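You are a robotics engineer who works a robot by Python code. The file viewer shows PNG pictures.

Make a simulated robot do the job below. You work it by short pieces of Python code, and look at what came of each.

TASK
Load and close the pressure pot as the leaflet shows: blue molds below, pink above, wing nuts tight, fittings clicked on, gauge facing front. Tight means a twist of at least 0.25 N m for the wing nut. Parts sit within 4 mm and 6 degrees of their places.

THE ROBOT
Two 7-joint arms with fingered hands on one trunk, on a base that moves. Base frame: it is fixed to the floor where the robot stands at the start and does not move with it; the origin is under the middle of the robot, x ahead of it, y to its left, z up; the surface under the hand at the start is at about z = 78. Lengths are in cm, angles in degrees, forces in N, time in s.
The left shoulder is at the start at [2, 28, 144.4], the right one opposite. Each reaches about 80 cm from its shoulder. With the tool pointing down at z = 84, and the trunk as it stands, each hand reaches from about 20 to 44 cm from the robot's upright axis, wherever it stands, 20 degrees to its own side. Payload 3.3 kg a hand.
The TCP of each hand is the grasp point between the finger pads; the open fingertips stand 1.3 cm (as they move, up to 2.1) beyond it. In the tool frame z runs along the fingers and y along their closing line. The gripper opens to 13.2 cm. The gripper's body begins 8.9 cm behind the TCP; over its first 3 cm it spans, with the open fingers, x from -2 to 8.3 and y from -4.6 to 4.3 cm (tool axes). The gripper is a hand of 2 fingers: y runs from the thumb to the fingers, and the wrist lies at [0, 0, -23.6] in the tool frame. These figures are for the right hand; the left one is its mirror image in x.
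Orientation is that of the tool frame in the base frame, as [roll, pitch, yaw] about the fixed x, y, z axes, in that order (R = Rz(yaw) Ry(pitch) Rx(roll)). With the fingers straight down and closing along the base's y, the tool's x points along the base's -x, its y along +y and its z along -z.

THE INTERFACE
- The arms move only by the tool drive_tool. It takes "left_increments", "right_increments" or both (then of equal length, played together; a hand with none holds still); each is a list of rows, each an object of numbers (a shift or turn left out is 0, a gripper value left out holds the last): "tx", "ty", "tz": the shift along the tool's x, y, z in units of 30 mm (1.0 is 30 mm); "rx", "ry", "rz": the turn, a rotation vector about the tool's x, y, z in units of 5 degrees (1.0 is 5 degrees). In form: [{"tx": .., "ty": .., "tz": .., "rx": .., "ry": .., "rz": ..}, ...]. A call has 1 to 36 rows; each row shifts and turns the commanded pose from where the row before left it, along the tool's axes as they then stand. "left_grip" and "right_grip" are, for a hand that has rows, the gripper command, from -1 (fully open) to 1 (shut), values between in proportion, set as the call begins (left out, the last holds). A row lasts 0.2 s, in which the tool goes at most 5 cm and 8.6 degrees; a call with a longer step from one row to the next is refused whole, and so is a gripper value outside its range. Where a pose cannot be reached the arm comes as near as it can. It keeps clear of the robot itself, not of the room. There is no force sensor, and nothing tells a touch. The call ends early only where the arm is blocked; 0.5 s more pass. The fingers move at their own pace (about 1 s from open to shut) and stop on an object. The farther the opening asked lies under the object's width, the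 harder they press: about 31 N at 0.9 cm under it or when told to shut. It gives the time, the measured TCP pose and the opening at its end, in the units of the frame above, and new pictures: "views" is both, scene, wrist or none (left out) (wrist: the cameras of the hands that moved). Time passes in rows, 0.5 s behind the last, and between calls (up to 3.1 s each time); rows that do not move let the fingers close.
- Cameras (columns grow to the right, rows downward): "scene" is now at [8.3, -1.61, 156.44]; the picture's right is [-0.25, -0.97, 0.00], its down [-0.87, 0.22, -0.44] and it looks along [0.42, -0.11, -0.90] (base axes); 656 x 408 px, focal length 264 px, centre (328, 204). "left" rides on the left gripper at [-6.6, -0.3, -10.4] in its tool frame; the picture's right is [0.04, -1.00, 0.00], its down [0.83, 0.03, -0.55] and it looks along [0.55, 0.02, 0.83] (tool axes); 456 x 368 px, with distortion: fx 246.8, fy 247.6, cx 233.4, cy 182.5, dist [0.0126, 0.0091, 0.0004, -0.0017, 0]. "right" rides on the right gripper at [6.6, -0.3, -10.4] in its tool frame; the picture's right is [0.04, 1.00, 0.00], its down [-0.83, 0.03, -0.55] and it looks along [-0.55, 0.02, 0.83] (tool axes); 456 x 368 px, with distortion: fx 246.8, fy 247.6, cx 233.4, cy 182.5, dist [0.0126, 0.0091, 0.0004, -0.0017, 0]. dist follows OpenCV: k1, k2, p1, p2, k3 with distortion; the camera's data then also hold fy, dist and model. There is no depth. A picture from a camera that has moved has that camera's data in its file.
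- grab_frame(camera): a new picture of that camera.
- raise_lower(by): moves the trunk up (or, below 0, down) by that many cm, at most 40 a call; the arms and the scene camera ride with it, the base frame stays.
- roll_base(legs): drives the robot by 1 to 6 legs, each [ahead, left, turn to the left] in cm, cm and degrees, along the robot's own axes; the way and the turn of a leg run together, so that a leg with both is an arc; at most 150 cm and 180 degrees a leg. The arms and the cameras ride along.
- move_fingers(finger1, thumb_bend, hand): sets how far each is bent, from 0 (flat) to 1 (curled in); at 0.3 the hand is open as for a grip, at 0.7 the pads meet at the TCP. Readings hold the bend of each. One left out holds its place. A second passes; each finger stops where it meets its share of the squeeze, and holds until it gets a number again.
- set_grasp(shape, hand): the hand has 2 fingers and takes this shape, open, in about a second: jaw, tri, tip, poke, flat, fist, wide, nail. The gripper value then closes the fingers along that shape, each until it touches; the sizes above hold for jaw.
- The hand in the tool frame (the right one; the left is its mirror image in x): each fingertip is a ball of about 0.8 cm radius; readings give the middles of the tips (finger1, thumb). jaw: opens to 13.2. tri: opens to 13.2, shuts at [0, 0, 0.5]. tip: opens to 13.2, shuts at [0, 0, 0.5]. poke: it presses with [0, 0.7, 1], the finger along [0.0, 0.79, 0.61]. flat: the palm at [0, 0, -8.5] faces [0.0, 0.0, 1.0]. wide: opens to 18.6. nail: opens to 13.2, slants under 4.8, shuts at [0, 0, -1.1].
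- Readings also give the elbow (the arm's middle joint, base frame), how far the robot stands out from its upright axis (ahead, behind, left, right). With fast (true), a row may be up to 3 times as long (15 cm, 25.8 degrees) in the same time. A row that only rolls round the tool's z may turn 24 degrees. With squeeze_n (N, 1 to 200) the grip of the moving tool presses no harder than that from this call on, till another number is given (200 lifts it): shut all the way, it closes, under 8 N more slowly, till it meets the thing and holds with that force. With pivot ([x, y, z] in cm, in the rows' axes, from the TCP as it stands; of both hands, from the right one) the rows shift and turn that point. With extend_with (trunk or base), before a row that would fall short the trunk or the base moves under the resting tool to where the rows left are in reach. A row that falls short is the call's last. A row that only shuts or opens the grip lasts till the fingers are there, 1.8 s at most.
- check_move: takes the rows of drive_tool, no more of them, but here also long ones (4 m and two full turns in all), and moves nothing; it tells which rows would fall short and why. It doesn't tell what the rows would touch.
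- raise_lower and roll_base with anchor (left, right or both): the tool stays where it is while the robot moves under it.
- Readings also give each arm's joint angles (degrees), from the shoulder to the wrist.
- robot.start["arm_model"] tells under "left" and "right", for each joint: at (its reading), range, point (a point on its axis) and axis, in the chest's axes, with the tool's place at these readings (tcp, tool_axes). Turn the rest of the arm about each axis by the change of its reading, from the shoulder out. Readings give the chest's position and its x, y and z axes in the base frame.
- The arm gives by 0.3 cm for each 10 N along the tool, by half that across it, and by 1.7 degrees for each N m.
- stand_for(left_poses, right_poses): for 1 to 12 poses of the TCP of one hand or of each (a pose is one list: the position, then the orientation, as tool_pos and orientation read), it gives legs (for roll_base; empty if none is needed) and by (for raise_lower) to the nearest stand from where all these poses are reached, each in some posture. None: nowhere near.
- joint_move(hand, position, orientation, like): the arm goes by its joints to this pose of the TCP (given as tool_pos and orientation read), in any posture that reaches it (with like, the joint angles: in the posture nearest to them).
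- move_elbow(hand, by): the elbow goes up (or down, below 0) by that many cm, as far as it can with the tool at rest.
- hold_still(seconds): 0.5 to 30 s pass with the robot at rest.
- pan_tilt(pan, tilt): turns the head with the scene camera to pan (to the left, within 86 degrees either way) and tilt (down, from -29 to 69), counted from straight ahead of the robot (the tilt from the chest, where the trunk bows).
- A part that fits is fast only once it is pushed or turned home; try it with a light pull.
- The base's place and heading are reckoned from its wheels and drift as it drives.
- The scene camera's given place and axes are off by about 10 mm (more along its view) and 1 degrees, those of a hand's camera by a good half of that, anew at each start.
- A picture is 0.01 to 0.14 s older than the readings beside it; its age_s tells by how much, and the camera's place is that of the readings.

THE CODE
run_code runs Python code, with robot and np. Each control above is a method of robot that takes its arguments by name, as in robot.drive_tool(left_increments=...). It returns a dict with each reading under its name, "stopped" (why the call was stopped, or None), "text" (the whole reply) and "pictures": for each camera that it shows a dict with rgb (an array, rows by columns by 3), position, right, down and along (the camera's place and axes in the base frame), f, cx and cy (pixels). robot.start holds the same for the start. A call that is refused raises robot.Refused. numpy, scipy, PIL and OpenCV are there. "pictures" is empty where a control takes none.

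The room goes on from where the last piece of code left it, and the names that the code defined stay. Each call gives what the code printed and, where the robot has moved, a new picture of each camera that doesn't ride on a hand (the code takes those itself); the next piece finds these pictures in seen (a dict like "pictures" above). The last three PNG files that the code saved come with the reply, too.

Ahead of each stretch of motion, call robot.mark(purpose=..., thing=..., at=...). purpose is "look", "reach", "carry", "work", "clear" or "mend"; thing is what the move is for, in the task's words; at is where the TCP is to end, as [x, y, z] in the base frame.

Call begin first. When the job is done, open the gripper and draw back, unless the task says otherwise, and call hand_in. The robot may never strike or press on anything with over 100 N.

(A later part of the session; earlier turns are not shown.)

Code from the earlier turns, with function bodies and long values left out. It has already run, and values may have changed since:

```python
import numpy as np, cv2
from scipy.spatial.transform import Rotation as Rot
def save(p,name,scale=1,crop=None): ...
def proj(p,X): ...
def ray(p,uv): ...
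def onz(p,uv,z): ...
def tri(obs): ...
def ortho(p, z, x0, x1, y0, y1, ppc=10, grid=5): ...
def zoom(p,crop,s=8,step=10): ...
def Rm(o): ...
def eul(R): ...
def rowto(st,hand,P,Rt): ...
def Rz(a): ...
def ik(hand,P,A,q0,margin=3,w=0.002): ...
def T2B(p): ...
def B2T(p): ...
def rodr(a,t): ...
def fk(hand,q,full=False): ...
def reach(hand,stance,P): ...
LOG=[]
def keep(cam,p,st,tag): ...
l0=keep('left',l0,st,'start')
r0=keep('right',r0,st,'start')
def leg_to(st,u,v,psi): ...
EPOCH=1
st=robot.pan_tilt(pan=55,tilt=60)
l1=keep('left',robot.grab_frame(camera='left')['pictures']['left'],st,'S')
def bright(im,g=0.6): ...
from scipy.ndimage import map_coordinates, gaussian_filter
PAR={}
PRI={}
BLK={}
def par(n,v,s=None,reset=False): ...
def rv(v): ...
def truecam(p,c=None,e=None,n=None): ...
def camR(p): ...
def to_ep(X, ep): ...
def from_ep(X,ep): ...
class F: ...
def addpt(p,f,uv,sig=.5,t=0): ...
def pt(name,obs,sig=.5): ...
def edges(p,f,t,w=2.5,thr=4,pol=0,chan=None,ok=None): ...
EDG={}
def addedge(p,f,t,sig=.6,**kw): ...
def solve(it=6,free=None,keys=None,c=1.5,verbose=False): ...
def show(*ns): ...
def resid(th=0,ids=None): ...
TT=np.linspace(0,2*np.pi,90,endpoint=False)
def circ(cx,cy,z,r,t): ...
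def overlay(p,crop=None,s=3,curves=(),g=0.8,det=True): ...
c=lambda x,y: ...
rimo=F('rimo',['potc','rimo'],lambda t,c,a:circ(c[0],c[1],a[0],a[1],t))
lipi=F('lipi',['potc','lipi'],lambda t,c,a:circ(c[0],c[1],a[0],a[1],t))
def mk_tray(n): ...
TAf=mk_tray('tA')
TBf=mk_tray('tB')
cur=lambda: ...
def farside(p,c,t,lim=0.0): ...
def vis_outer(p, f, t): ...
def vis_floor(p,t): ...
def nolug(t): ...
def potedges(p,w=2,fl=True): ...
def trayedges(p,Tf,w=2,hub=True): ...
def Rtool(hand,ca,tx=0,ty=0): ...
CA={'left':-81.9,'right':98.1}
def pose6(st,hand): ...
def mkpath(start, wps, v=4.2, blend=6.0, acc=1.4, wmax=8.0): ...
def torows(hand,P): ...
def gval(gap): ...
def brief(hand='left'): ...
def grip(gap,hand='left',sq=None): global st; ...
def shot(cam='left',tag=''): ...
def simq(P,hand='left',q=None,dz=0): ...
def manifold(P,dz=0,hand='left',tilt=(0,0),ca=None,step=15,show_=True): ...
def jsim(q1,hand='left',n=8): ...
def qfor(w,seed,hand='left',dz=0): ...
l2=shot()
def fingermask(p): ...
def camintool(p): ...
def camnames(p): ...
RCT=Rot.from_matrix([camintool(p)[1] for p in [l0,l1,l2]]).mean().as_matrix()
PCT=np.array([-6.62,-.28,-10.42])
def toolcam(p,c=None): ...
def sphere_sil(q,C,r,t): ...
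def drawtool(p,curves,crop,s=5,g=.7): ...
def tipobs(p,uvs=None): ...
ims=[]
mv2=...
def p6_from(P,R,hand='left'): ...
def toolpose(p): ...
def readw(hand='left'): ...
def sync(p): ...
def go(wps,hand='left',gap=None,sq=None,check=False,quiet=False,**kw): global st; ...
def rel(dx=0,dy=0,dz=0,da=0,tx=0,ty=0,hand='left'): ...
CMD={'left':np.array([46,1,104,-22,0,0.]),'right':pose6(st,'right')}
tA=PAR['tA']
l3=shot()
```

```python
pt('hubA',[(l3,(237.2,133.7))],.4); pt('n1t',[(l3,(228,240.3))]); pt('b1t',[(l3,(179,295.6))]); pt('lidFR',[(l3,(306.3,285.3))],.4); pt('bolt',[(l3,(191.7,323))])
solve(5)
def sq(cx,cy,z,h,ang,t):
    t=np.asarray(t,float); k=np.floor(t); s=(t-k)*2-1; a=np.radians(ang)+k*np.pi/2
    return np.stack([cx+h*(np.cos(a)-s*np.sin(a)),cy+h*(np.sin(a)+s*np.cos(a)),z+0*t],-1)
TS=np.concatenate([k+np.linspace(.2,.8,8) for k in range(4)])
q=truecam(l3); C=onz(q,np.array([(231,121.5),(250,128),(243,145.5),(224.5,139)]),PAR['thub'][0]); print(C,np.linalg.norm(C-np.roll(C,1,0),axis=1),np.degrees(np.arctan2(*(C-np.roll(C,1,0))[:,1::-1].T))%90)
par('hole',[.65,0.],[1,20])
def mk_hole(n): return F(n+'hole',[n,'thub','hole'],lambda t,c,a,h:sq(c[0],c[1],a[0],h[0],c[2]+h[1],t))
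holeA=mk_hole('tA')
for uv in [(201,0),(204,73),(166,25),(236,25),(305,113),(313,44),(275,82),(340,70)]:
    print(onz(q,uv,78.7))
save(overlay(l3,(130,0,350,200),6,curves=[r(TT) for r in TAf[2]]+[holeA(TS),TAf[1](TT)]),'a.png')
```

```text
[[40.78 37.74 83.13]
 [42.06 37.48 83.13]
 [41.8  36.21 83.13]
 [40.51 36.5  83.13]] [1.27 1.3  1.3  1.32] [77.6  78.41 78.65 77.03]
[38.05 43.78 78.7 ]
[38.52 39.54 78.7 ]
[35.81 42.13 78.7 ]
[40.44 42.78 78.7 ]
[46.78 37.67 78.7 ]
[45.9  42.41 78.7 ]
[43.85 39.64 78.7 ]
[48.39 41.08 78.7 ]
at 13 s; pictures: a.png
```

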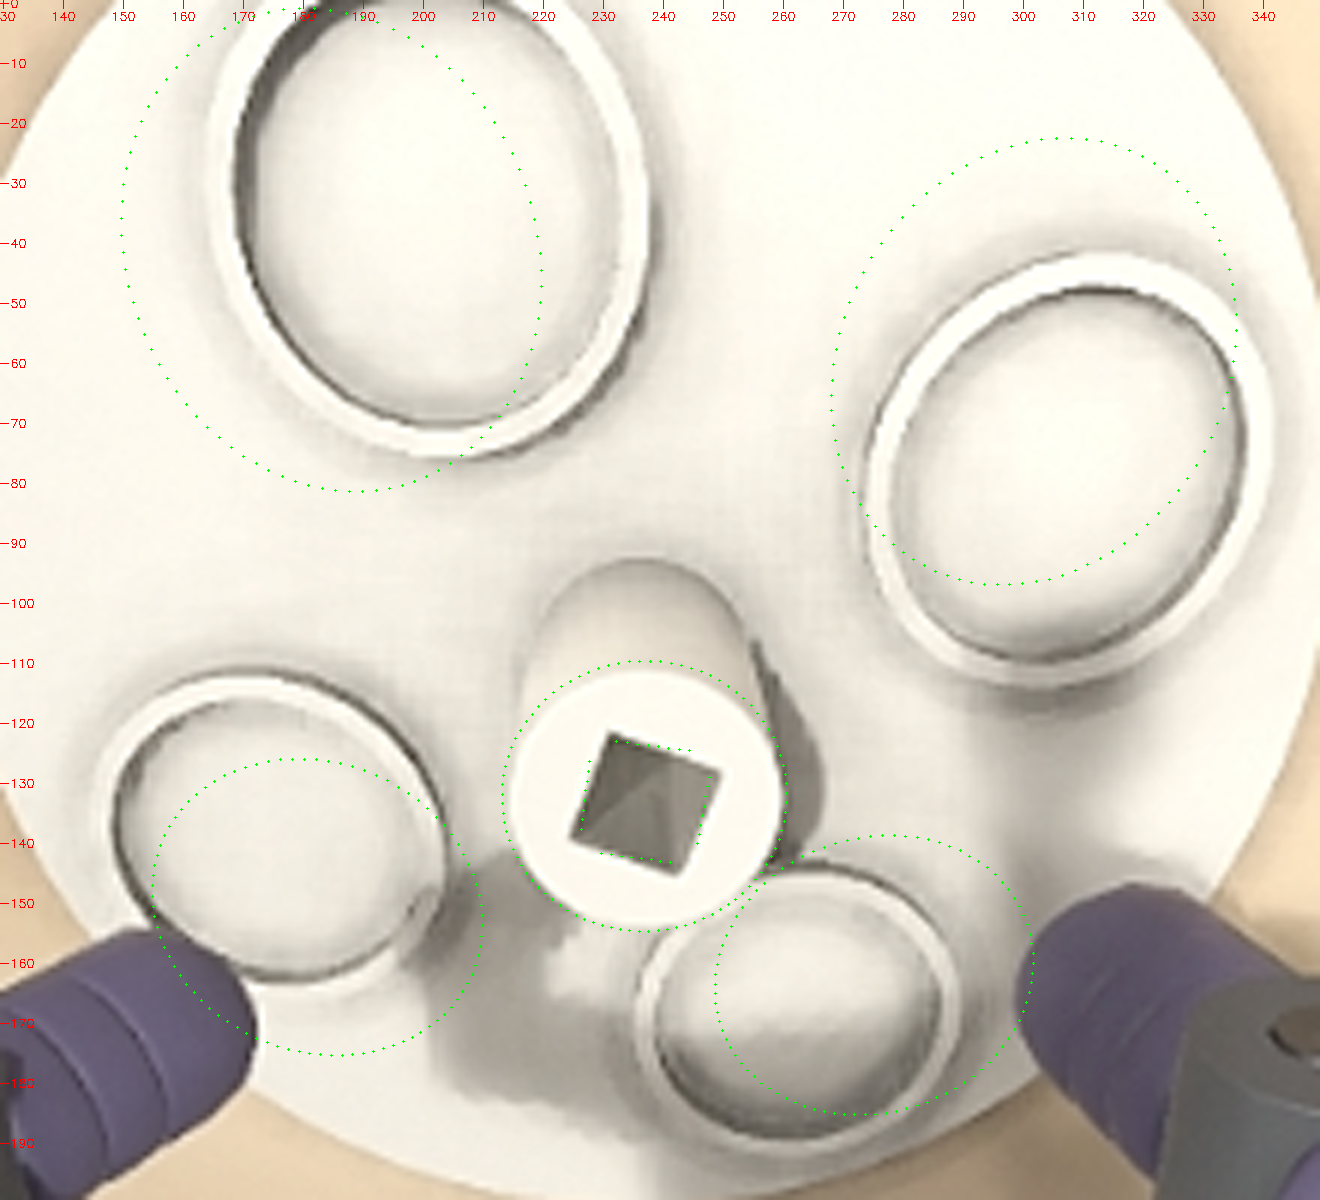

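```python
par('tA',[PAR['tA'][0],PAR['tA'][1],-12],[50,50,20],reset=True); par('tB',[PAR['tB'][0],PAR['tB'][1],-12],[50,50,20],reset=True)
par('tring',[78.7,5.9,2.53],reset=True); par('tringi',[2.22]); par('hole',[.65,0.],[1,.01],reset=True); PAR['thub'][1]=1.5
def mk_ri(n): return [F(n+'ringi%d'%i,[n,'tring','tringi'],lambda t,c,a,b,i=i:circ(c[0]+a[1]*np.cos(np.radians(c[2]+45+90*i)),c[1]+a[1]*np.sin(np.radians(c[2]+45+90*i)),a[0],b[0],t)) for i in range(4)]
TAi=mk_ri('tA'); TBi=mk_ri('tB'); holeB=mk_hole('tB')
T40=np.linspace(0,2*np.pi,40,endpoint=False)
def trayfull(p,Tf,Ti,hole=None,w=2.5,hub=True,ok=None):
    addedge(p,Tf[0],TT,w=w,thr=6,pol=-1,chan=[0,.2,.8],ok=ok)
    for f in Tf[2]: addedge(p,f,T40,w=w*.8,thr=10,pol=-1,sig=1,ok=ok)
    for f in Ti: addedge(p,f,T40,w=w*.8,thr=10,pol=1,sig=1,ok=ok)
    if hub: addedge(p,Tf[1],T40,w=w,thr=8,pol=-1,ok=ok)
    if hole: addedge(p,hole,TS,w=w,thr=15,pol=1,ok=ok)
for it in range(3):
    trayfull(l3,TAf,TAi,holeA); trayfull(l0,TAf,TAi,None,w=1.6,hub=False); trayfull(l1,TBf,TBi,None,w=1.6,hub=False); solve(4)
# stud pattern
par('pota',[-11.6]); par('stud',[94.2,13.8,55,148])
def studs(c,a,s):
    an=np.radians(a[0]+np.array([s[2],-s[2],s[3],-s[3]])); return np.stack([c[0]+s[1]*np.cos(an),c[1]+s[1]*np.sin(an),s[0]+0*an],1)
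BLK[('tie','studs','p')]=(['potc','pota','stud','sBL','sBR','sFL','sFR'],lambda c,a,s,*X:((studs(c,a,s)-np.array(X))/.02).ravel(),.02)
solve(6); show('cam_l','po','stud','t','hole','b1','n1','bolt','pic8'); resid(.6)
pc=PAR['potc']; pa=PAR['pota'][0]; zt=PAR['post'][2]
cv=[sq(*pc,zt,.4,pa,np.linspace(0,4,17)),sq(*pc,zt-.6,.6,pa,np.linspace(0,4,17)),sq(*pc,78.7,.6,pa,np.linspace(0,4,17))]
a=overlay(l2,(305,90,375,160),10,curves=cv,det=False,g=.6); b=overlay(r0,(200,10,270,80),10,curves=cv,det=False,g=.7)
save(np.hstack([a,b]),'a.png')
save(overlay(l3,(130,0,350,200),5,curves=[r(TT) for r in TAf[2]]+[holeA(TS),TAf[1](TT)]),'b.png')
```

```text
cam_left     [-0.18  0.05  1.16  0.22 -0.2  -0.31] +- [0.04 0.03 0.05 0.07 0.09 0.11]
post         [36.65 -8.34 90.15] +- [0.06 0.05 0.11]
b1t          [37.53 15.   81.14] +- [0.06 0.06 0.1 ]
n1t          [42.38 22.93 79.18] +- [0.06 0.07 0.1 ]
bolt         [39.16  3.79 78.53] +- [0.07 0.07 0.12]
potc         [36.66 -8.33] +- [0.06 0.05]
tA           [ 41.28  36.97 -12.57] +- [0.07 0.06 0.14]
tB           [ 67.47  -9.41 -12.93] +- [0.08 0.08 0.21]
tdisc        [78.41  9.15] +- [0.08 0.02]
thub         [83.16  1.48] +- [0.08 0.01]
tring        [78.93  5.78  2.48] +- [0.08 0.01 0.01]
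tipr         [0.81 0.88] +- [0.02 0.02]
tips1        [-0.01  0.03 -0.    0.    0.01  0.01] +- [0.02 0.03 0.03 0.02 0.03 0.03]
tips6        [ 0.   -0.03  0.    0.   -0.02 -0.01] +- [0.02 0.03 0.03 0.02 0.03 0.03]
pic8         [-0.01  0.   -0.06  0.1  -0.01  0.02] +- [0.06 0.07 0.05 0.08 0.07 0.07]
hole         [0.66 0.  ] +- [0.01 0.01]
tringi       [2.18] +- [0.01]
pota         [-11.56] +- [0.17]
stud         [ 94.24  13.77  55.16 147.99] +- [0.09 0.04 0.15 0.2 ]
(0, 'sBR', '0') [-0.19  0.91]
(3, 'sFR', '0') [ 0.42 -0.64]
(0, 'b4t', '0') [ 0.17 -0.65]
(1, 'rimo', 'e') 3 med|r| 0.63 mean -0.63
(6, 'sFL', '0') [0.27 1.19]
at 13 s; pictures: a.png, b.png
```

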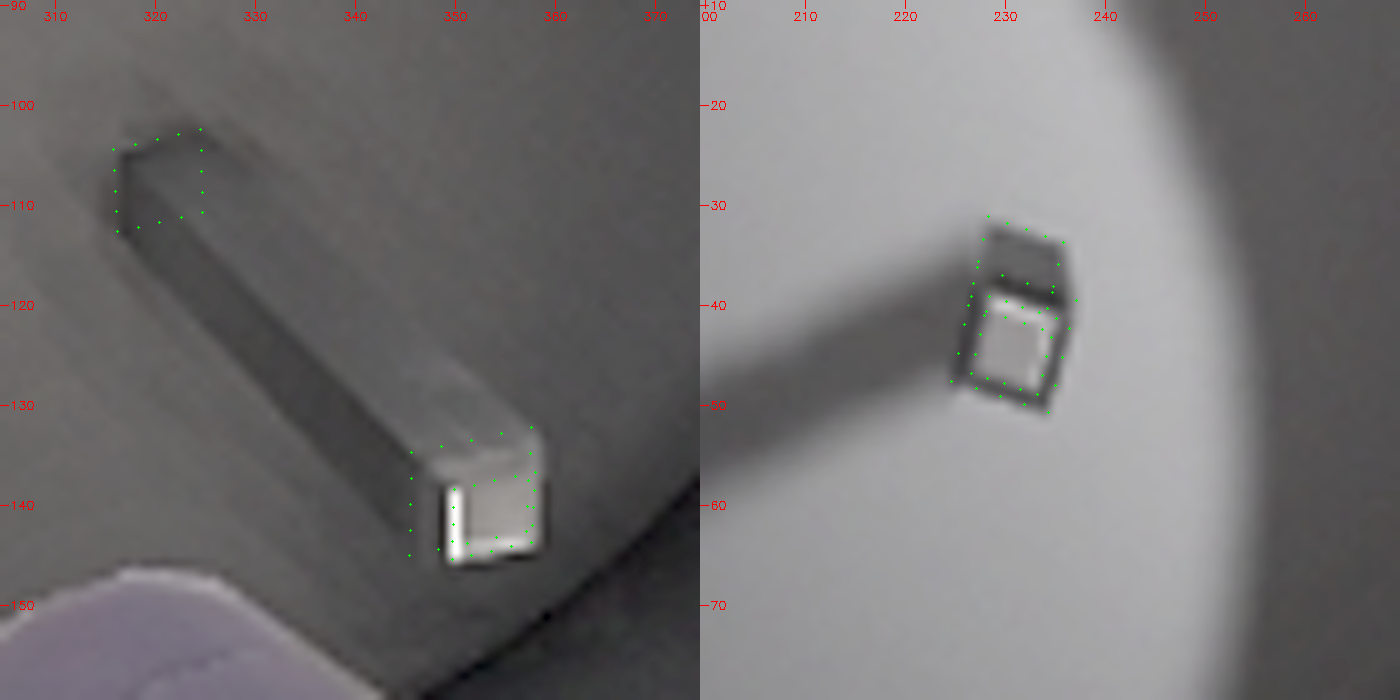

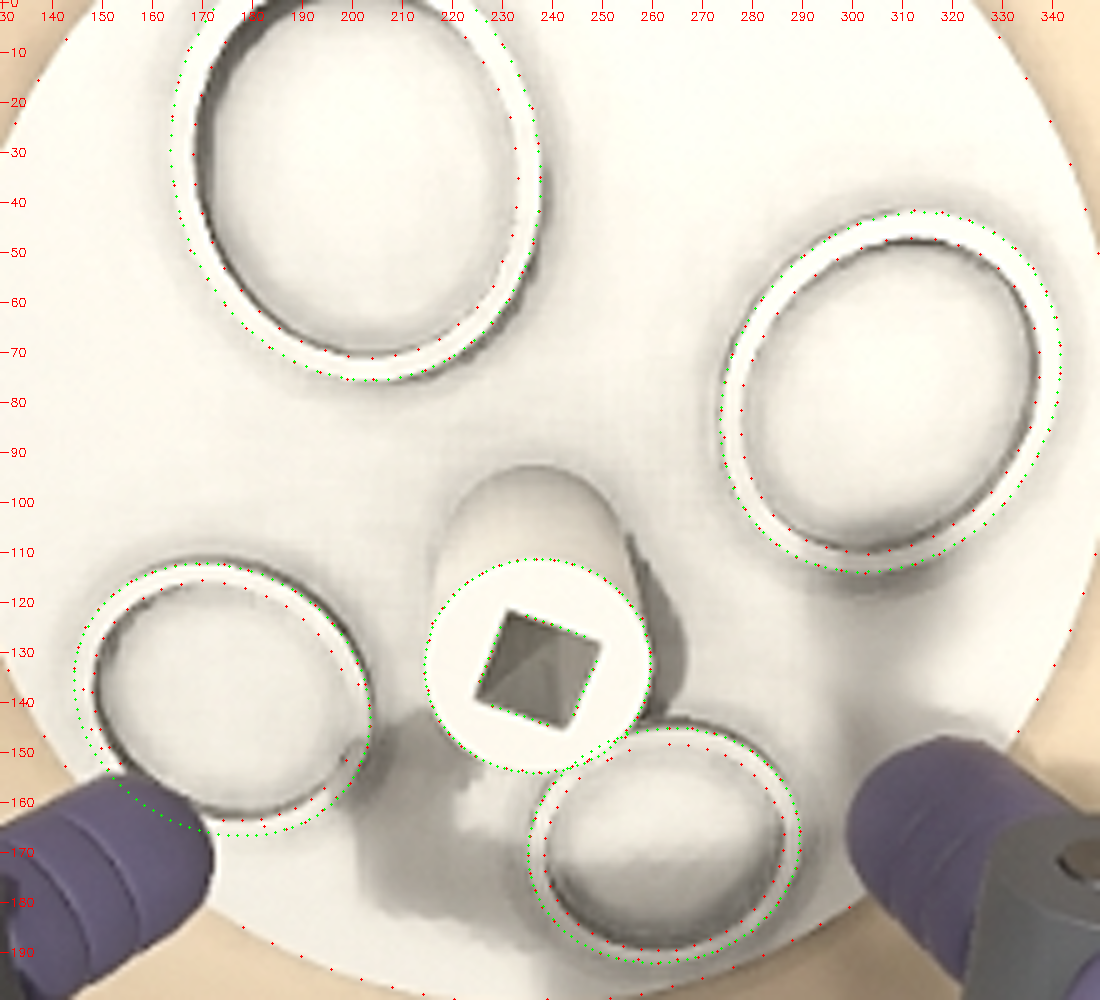

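```python
sync(l3); tA=PAR['tA'].copy()
go([[tA[0],tA[1],82.5,100]],gap=4.6,v=2.5)
l4=shot()
for it in range(2): trayfull(l4,TAf,TAi,holeA,w=3.5); solve(3,free=['pic%d'%l4['id']],keys=[k for k in BLK if k[0]==l4['id']])
show('pic%d'%l4['id']); print(p6_from(*toolpose(l4)),tA)
save(overlay(l4),'a.png')
```

```text
sync: seen-cmd [-0.01  0.02  0.06  0.02 -0.1  -0.01]  read-cmd [-0.08 -0.02 -0.08  0.02 -0.26  0.02]
t=14.1 left [ 41.1   36.85  82.32 100.3   -0.16  -0.23] gap 4.49 tips [[0.07, 3.13, 0.57], [-0.01, -3.11, 0.47]] q [-11.0, 51.5, -115.5, 92.3, 41.1, -39.7, -8.8] elbow [56.22, 28.97, 124.84] chest z 144.32 
   rows 4 read-cmd [-0.18 -0.12 -0.18  0.3  -0.16 -0.23]
pic9         [ 0.04  0.03 -0.05  0.14 -0.07 -0.  ] +- [0.01 0.01 0.01 0.05 0.04 0.04]
[ 41.24  36.83  82.35 100.15  -0.1   -0.27] [ 41.28  36.97 -12.57]
at 14 s; pictures: scene, a.png
```

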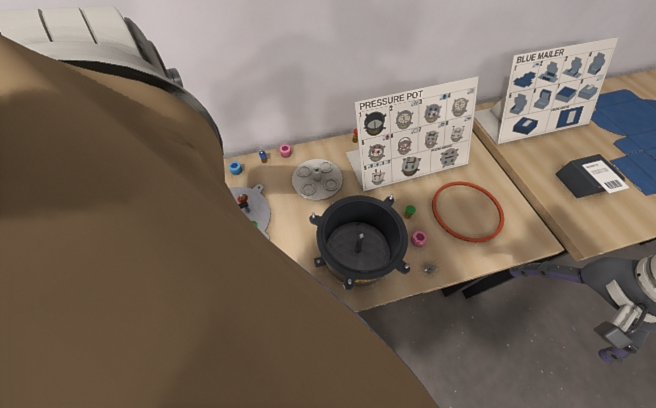

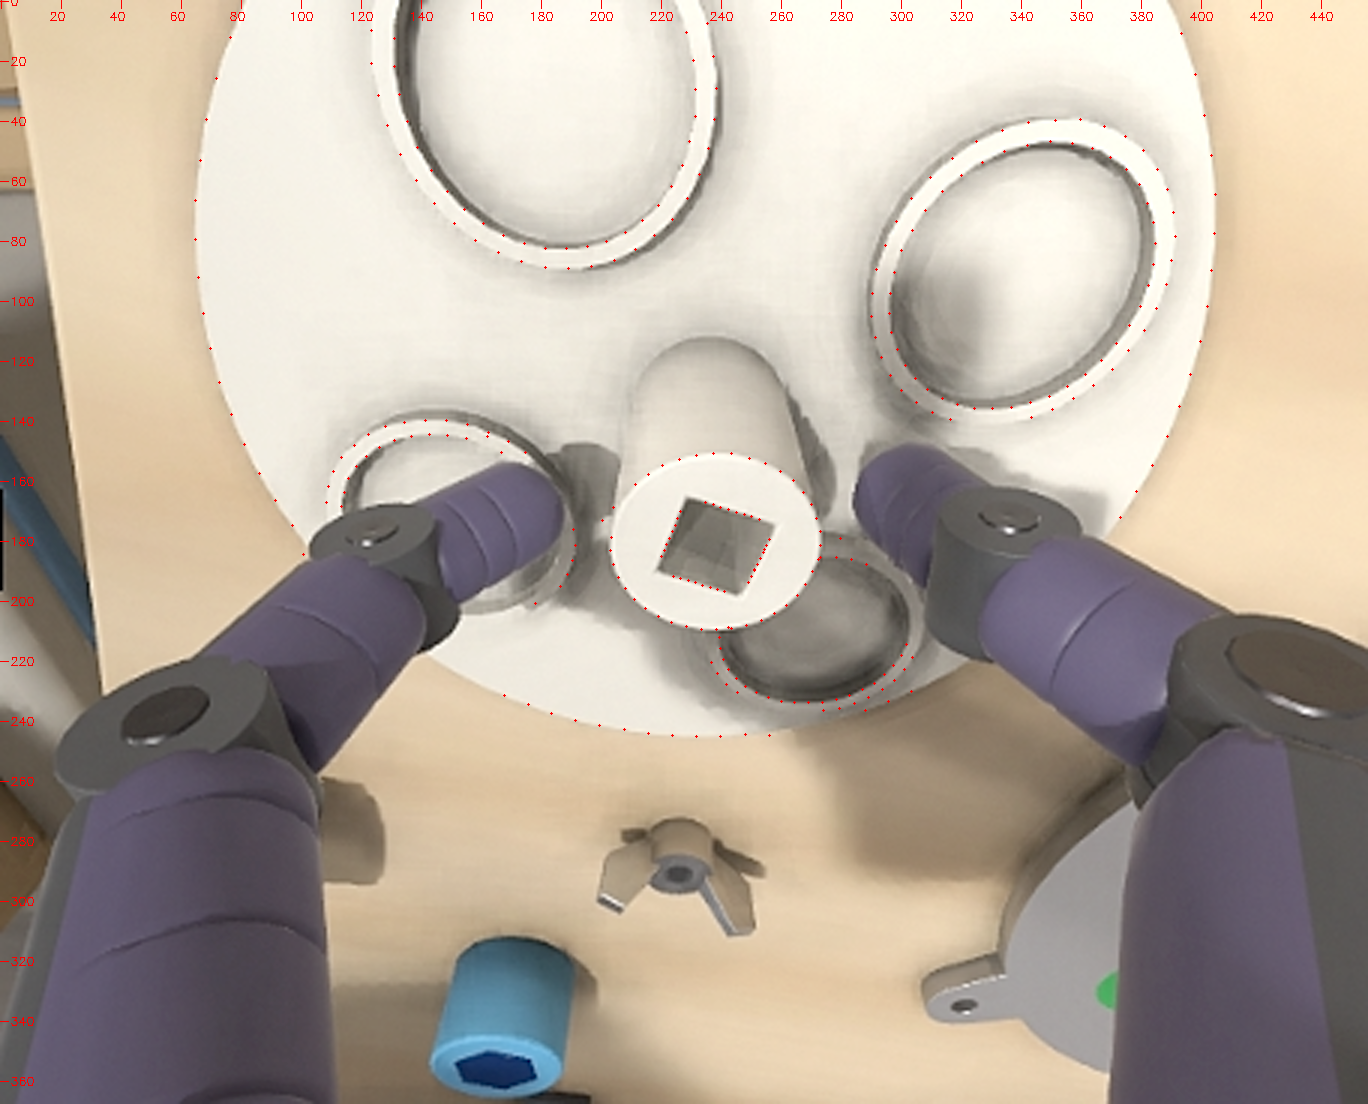

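```python
grip(0,sq=12)
l5=shot(); save(overlay(l5),'a.png')
print(st['text'])
pc=PAR['potc']; ca_t=100+(PAR['pota'][0]-PAR['tA'][2])-90
robot.mark(purpose='carry',thing='first tray',at=[float(pc[0]),float(pc[1]),83.2])
wps=[(rel(dz=8),2.5),[48,24,95,70],[47,12,102,35],[pc[0],pc[1],102,ca_t],[pc[0],pc[1],97,ca_t]]
P=go(wps,check=True,v=3.5); print(np.round(simq(P)[::2]))
```

```text
t=15.5 left [ 41.11  36.89  82.32 100.1   -0.06  -0.21] gap 2.33 tips [[-0.04, 1.99, 0.45], [0.06, -1.84, 0.5]] q [-11.0, 51.5, -115.4, 92.3, 40.9, -39.7, -8.8] elbow [56.22, 28.97, 124.84] chest z 144.32 
time_s: 15.5
left_tool_pos: [41.11, 36.89, 82.32]
left_orientation: [-179.8, -0.1, -79.9]
left_finger_gap: 2.33
left_shape: jaw
left_bend: [0.63, 0.63]
left_fingertips: [[-0.04, 1.99, 0.45], [0.06, -1.84, 0.5]]
left_joint angles: [-11.0, 51.5, -115.4, 92.3, 40.9, -39.7, -8.8]
left_elbow: [56.22, 28.97, 124.84]
right_tool_pos: [4.43, -22.07, 112.54]
right_orientation: [-180.0, 0.0, 98.1]
right_finger_gap: 13.21
right_shape: jaw
right_bend: [0.3, 0.3]
right_fingertips: [[0.01, 7.39, 0.44], [0.0, -7.4, 0.51]]
right_joint angles: [99.0, 3.7, -107.6, 82.8, -74.2, 11.0, 79.2]
right_elbow: [-14.67, -15.7, 148.3]
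left joints allow a turn about the tool's z of: [180.0, -230.0]
trunk travel left (down, up): [-72.5, 3.6]
robot x, y, heading: [8.12, 18.83, -81.9]
stands out: [44.0, 28.9, 56.7, 34.0]
chest position: [8.14, 18.54, 144.32]
chest axes: [[0.1413, -0.99, -0.0019], [0.99, 0.1413, -0.0017], [0.0019, -0.0016, 1.0]]
head pan, tilt: [55.0, 59.9]
22 rows; every row is in reach
[[  41.   37.   82.  100.  -10.   53. -115.   93.   40.  -39.   -9.    0.    0.   57.   29.  125.]
 [  41.   37.   86.  100.  -11.   57. -117.  102.   47.  -42.  -16.    0.    0.   58.   29.  127.]
 [  42.   35.   91.   95.   -9.   65. -119.  116.   52.  -43.  -30.    0.    0.   61.   28.  130.]
 [  45.   29.   93.   83.    1.   77. -116.  126.   36.  -45.  -36.    0.    0.   63.   26.  135.]
 [  47.   24.   95.   70.   12.   86. -109.  132.    9.  -45.  -34.    0.    0.   65.   25.  139.]
 [  48.   20.   98.   57.   23.   89. -100.  137.  -20.  -46.  -26.    0.    0.   65.   24.  141.]
 [  47.   15.  100.   44.   35.   85.  -91.  141.  -50.  -43.  -14.    0.    0.   65.   22.  140.]
 [  46.    9.  102.   32.   93.   65. -144.  141.  -51.  -36.   -4.    0.    0.   63.   11.  143.]
 [  43.    3.  102.   25.   94.   50. -138.  135.  -53.  -28.    1.    0.    0.   60.    4.  144.]
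 [  40.   -3.  102.   18.   94.   39. -133.  125.  -54.  -19.   -1.    0.    0.   56.   -0.  144.]
 [  37.   -8.  100.   11.   92.   29. -131.  111.  -52.  -12.   -9.    0.    0.   52.   -3.  143.]
 [  37.   -8.   97.   11.   87.   27. -132.  105.  -48.  -13.  -13.    0.    0.   51.   -4.  141.]]
at 16 s; pictures: scene, a.png
```

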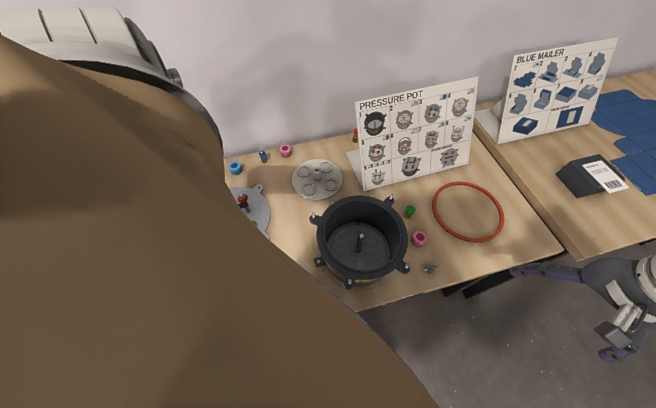

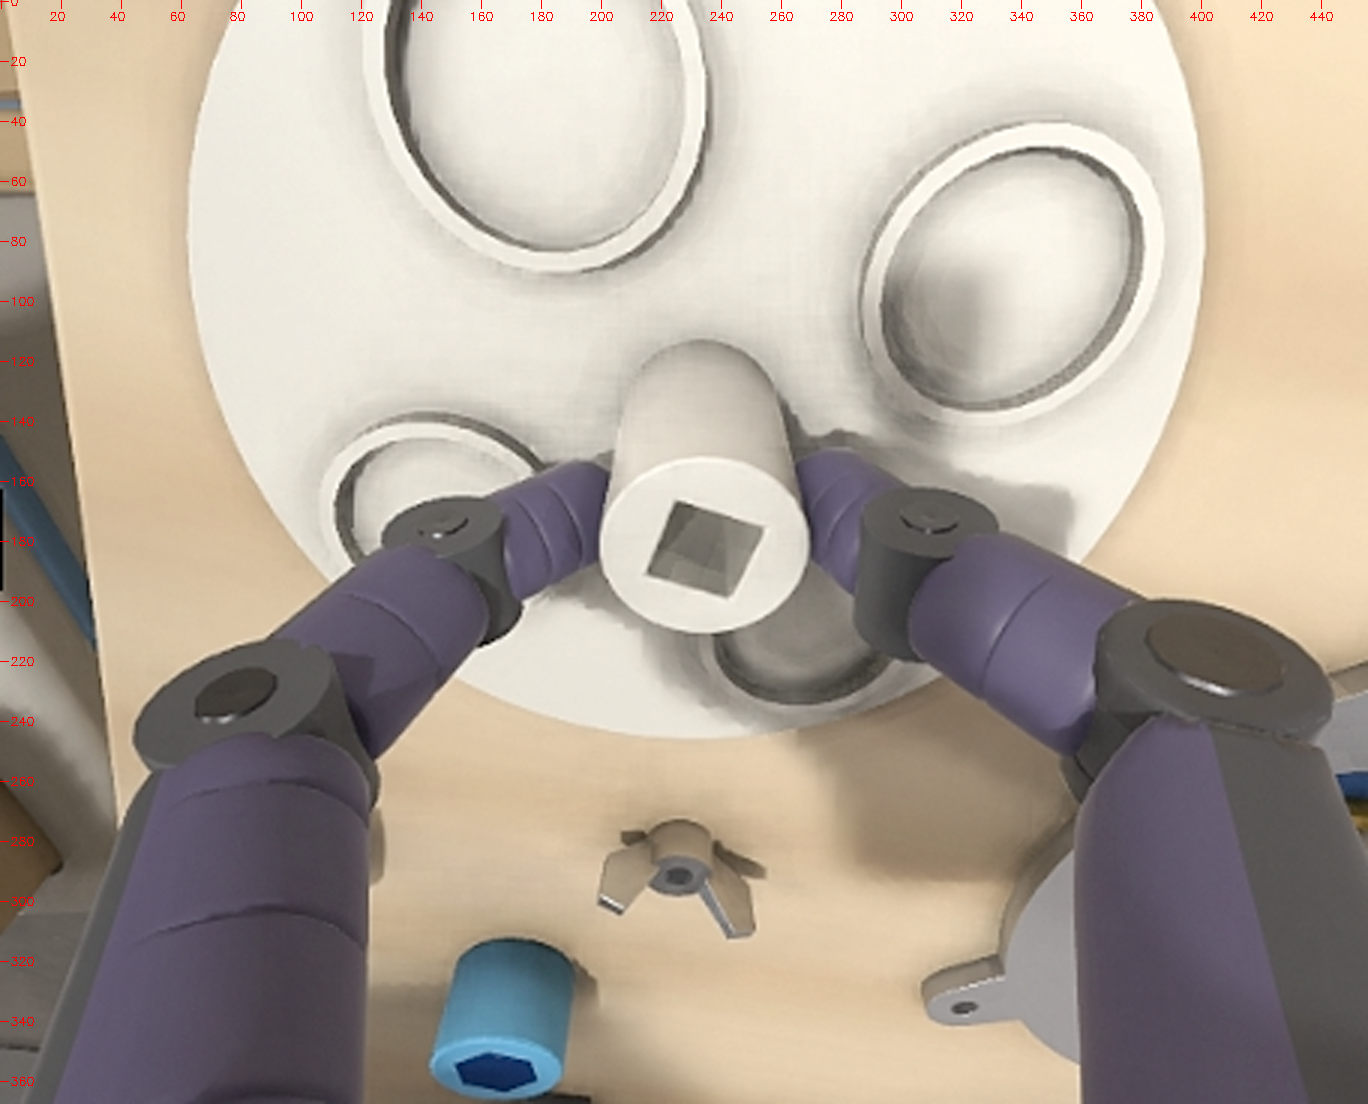

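```python
for wps in [[(rel(dz=8),2.5),[49,25,93,70],[50,11,101.5,35],[pc[0],pc[1],101.5,ca_t],[pc[0],pc[1],97,ca_t]],
            [(rel(dz=8),2.5),[46,20,92.5,62],[46,10.5,101,35],[pc[0],pc[1],101,ca_t],[pc[0],pc[1],97,ca_t]],
            [(rel(dz=8),2.5),[42,17,93,62],[41,8,101,35],[pc[0],pc[1],101,ca_t],[pc[0],pc[1],97,ca_t]]]:
    P=go(wps,check=True,v=3.5); print(np.round(simq(P)[7:19]))
```

```text
21 rows; every row is in reach
[[  48.   26.   93.   73.    9.   82. -112.  126.   17.  -42.  -34.    0.    0.   64.   25.  138.]
 [  49.   24.   94.   67.   15.   86. -108.  128.    4.  -42.  -33.    0.    0.   65.   25.  140.]
 [  49.   21.   95.   60.   20.   89. -103.  131.   -9.  -42.  -32.    0.    0.   65.   25.  141.]
 [  49.   18.   97.   53.   26.   90.  -98.  133.  -24.  -41.  -28.    0.    0.   65.   24.  141.]
 [  50.   16.   99.   47.   32.   89.  -92.  135.  -39.  -39.  -24.    0.    0.   65.   24.  142.]
 [  50.   13.  100.   40.   38.   86.  -87.  137.  -54.  -36.  -20.    0.    0.   65.   22.  141.]
 [  49.    9.  101.   34.   44.   80.  -84.  136.  -66.  -33.  -15.    0.    0.   65.   19.  139.]
 [  47.    6.  101.   29.   49.   72.  -83.  135.  -75.  -30.  -11.    0.    0.   64.   16.  137.]
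 [  45.    4.  102.   26.   53.   64.  -83.  132.  -80.  -29.   -8.    0.    0.   62.   12.  136.]
 [  43.    1.  102.   22.   60.   57.  -88.  128.  -81.  -27.   -7.    0.    0.   61.    9.  135.]
 [  41.   -2.  102.   19.   65.   50.  -91.  123.  -81.  -24.   -9.    0.    0.   59.    5.  136.]
 [  39.   -5.  102.   15.   68.   44.  -92.  117.  -81.  -22.  -12.    0.    0.   57.    3.  136.]]
21 rows; every row is in reach
[[  44.   26.   92.   75.    9.   75. -113.  126.   21.  -49.  -33.    0.    0.   63.   24.  134.]
 [  45.   23.   92.   68.   16.   77. -110.  127.    6.  -49.  -30.    0.    0.   64.   24.  136.]
 [  46.   20.   93.   62.   22.   79. -107.  129.   -9.  -49.  -26.    0.    0.   64.   23.  136.]
 [  46.   18.   95.   55.   29.   80. -104.  132.  -24.  -49.  -22.    0.    0.   64.   22.  137.]
 [  46.   15.   97.   49.   36.   79. -100.  135.  -40.  -47.  -16.    0.    0.   64.   21.  138.]
 [  46.   13.   99.   43.   43.   78.  -98.  138.  -54.  -44.   -9.    0.    0.   64.   19.  138.]
 [  45.   10.  100.   36.   51.   73.  -96.  139.  -67.  -39.   -4.    0.    0.   64.   16.  137.]
 [  44.    7.  101.   31.   56.   67.  -94.  137.  -74.  -35.   -1.    0.    0.   63.   13.  136.]
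 [  43.    4.  101.   27.   60.   60.  -93.  134.  -78.  -31.   -0.    0.    0.   62.   10.  136.]
 [  41.    1.  101.   23.   62.   54.  -93.  129.  -80.  -28.   -2.    0.    0.   60.    7.  135.]
 [  40.   -2.  101.   19.   64.   48.  -92.  123.  -81.  -26.   -6.    0.    0.   58.    5.  135.]
 [  38.   -5.  101.   15.   67.   43.  -92.  116.  -81.  -23.  -11.    0.    0.   57.    2.  135.]]
20 rows; every row is in reach
[[  42.   24.   92.   76.   10.   71. -112.  129.   19.  -56.  -32.    0.    0.   63.   24.  132.]
 [  42.   21.   93.   69.   19.   72. -109.  130.   -3.  -57.  -21.    0.    0.   63.   22.  133.]
 [  42.   18.   93.   63.   29.   70. -106.  132.  -25.  -57.   -8.    0.    0.   63.   20.  133.]
 [  42.   15.   95.   57.   37.   67. -105.  134.  -44.  -55.    3.    0.    0.   63.   17.  133.]
 [  42.   13.   97.   50.   46.   64. -105.  136.  -59.  -51.   12.    0.    0.   62.   14.  133.]
 [  41.   11.   98.   44.   53.   61. -105.  139.  -69.  -47.   17.    0.    0.   62.   12.  134.]
 [  41.    8.  100.   37.   59.   57. -103.  139.  -75.  -41.   18.    0.    0.   61.    9.  134.]
 [  40.    5.  101.   31.   63.   53. -101.  137.  -78.  -34.   14.    0.    0.   60.    7.  135.]
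 [  39.    2.  101.   26.   66.   49. -100.  131.  -79.  -30.    8.    0.    0.   59.    5.  135.]
 [  39.   -1.  101.   21.   68.   45.  -98.  125.  -79.  -26.    1.    0.    0.   58.    3.  136.]
 [  38.   -5.  101.   16.   70.   41.  -97.  117.  -78.  -23.   -7.    0.    0.   56.    2.  136.]
 [  37.   -8.  100.   12.   70.   37.  -97.  109.  -77.  -21.  -16.    0.    0.   55.    0.  136.]]
at 16 s; pictures: scene
```

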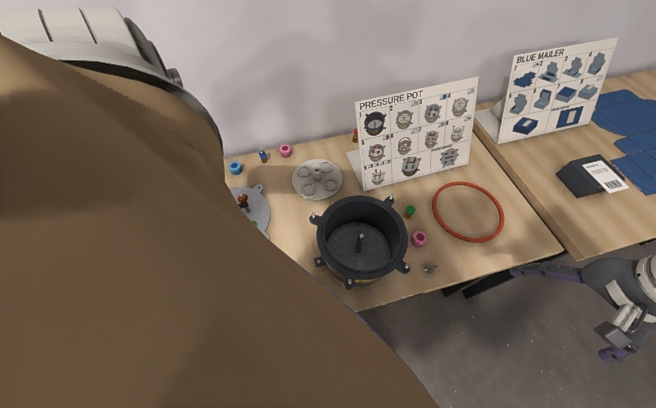

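```python
go([[42.5,34,90.5,93]] and [(rel(dz=7),2.5)])
l6=shot(); save(overlay(l6),'a.png')
```

```text
t=16.8 left [ 41.33  36.77  89.42 100.1    0.04  -0.2 ] gap 2.33 tips [[-0.04, 1.99, 0.45], [0.06, -1.84, 0.5]] q [-12.8, 59.1, -120.5, 110.0, 57.3, -42.9, -25.2] elbow [58.79, 29.2, 127.93] chest z 144.35 
   rows 4 read-cmd [ 0.05 -0.2  -0.08  0.1   0.04 -0.2 ]
at 17 s; pictures: scene, a.png
```

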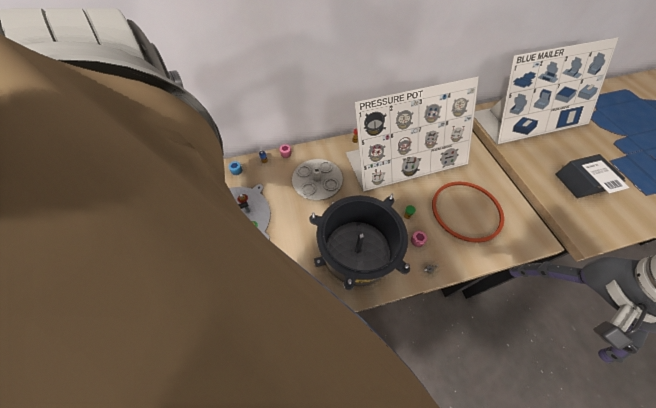

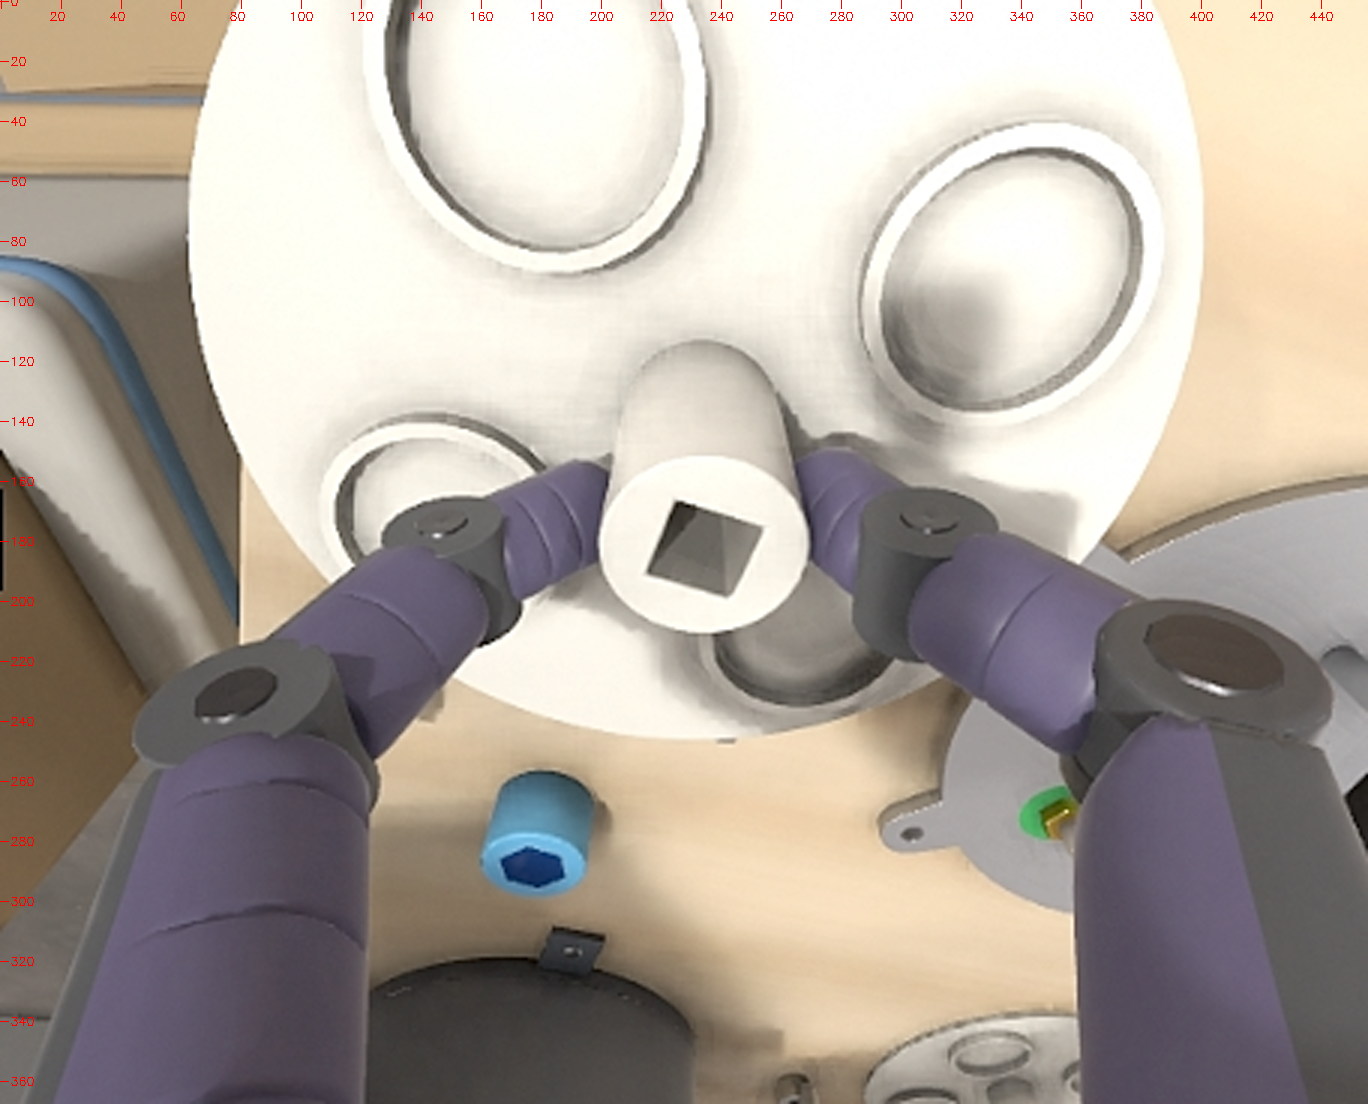

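```python
go([[47,23,94.5,68],[48,12,101.5,38],[pc[0],pc[1],101.5,ca_t],[pc[0],pc[1],97.5,ca_t]],v=3.5,blend=[6,5,3])
l7=shot(); s3=shot('scene')
ob=r'''
def objT(v,X):   # v: x,y,z,yaw,tx,ty (degrees); X in the object's frame
    return X@(rv(np.radians([v[4],v[5],0.]))@Rz(v[3])).T+v[:3]
def OF(n,name,fn): return F(n+name,[n],lambda t,v:objT(v,fn(t)))
ZT=77.95
def trayobj(n):
    zd,rd=PAR['tdisc']-[ZT,0]; zh,rh=PAR['thub']-[ZT,0]; zr,R,ro=PAR['tring']-[ZT,0,0]; ri=PAR['tringi'][0]; h=PAR['hole'][0]
    C=[(R*np.cos(np.radians(45+90*i)),R*np.sin(np.radians(45+90*i))) for i in range(4)]
    Tf=(OF(n,'disc',lambda t:circ(0,0,zd,rd,t)),OF(n,'hub',lambda t:circ(0,0,zh,rh,t)),[OF(n,'ro%d'%i,lambda t,c=c:circ(*c,zr,ro,t)) for i,c in enumerate(C)])
    return Tf,[OF(n,'ri%d'%i,lambda t,c=c:circ(*c,zr,ri,t)) for i,c in enumerate(C)],OF(n,'hole',lambda t:sq(0,0,zh,h,0,t))
def pk(*ps): return [k for k in BLK if k[0] in [p['id'] for p in ps]]
def picn(p): return 'pic%d'%p['id']
def inhand(p,v):
    P,R=toolpose(p); Ro=rv(np.radians([v[4],v[5],0.]))@Rz(v[3]); return R.T@(v[:3]-P),R.T@Ro
def v_from(P,R):
    z=R[:,2]; ax=np.cross([0,0,1.],z); s=np.linalg.norm(ax); tv=ax/s*np.arctan2(s,z[2]) if s>1e-9 else np.zeros(3)
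    R2=rv(-tv)@R; return np.r_[P,np.degrees(np.arctan2(R2[1,0],R2[0,0])),np.degrees(tv[:2])]
def held(p,H):
    P,R=toolpose(p); return v_from(P+R@H[0],R@H[1])
def tool_for(H,v):
    Ro=rv(np.radians([v[4],v[5],0.]))@Rz(v[3]); R=Ro@H[1].T; return p6_from(np.array(v[:3])-R@H[0],R)
def fittray(p,v0,ok=None):
    n='o%d'%p['id']; par(n,v0,[1,1,1,5,3,3],reset=True); O=trayobj(n)
    for w in (5,3,2,2):
        trayfull(p,*O,w=w,ok=ok); solve(3,free=[n],keys=pk(p))
    return PAR[n].copy(),O
'''
open('ob.py','w').write(ob); exec(ob)
H=inhand(l4,np.r_[tA[:2],ZT,tA[2],0,0])
v,O=fittray(l6,held(l6,H)); H=inhand(l6,v); print('l6',v,H[0])
v,O=fittray(l7,held(l7,H)); H=inhand(l7,v); print('l7',v,H[0],'pot',PAR['potc'],PAR['pota'])
stc=lambda:[np.array([s+[0,0,-z] for z in np.linspace(0,2.9,8)]) for s in studs(PAR['potc'],PAR['pota'],PAR['stud'])]
save(overlay(l7,curves=[rimo(TT),lipi(TT)]+stc(),g=.7),'a.png'); save(overlay(s3,(290,150,430,300),7,curves=[rimo(TT),lipi(TT),O[0][0](TT)]+stc()),'b.png')
```

```text
t=21.0 left [36.47 -8.49 97.39 10.7   0.04 -0.2 ] gap 2.32 tips [[-0.04, 1.99, 0.45], [0.01, -1.91, 0.45]] q [73.5, 34.0, -108.6, 105.2, -66.3, -20.6, -18.2] elbow [53.25, -1.5, 136.31] chest z 144.52 
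   rows 19 read-cmd [-0.19 -0.16 -0.11 -0.31  0.04 -0.2 ]
l6 [ 41.28  36.87  85.08 -12.73   0.03   0.05] [-0.09  0.11  4.4 ]
l7 [  36.46   -8.24   92.82 -101.94    0.18    0.21] [-0.02  0.12  4.44] pot [36.66 -8.33] [-11.56]
at 21 s; pictures: scene, a.png, b.png
```

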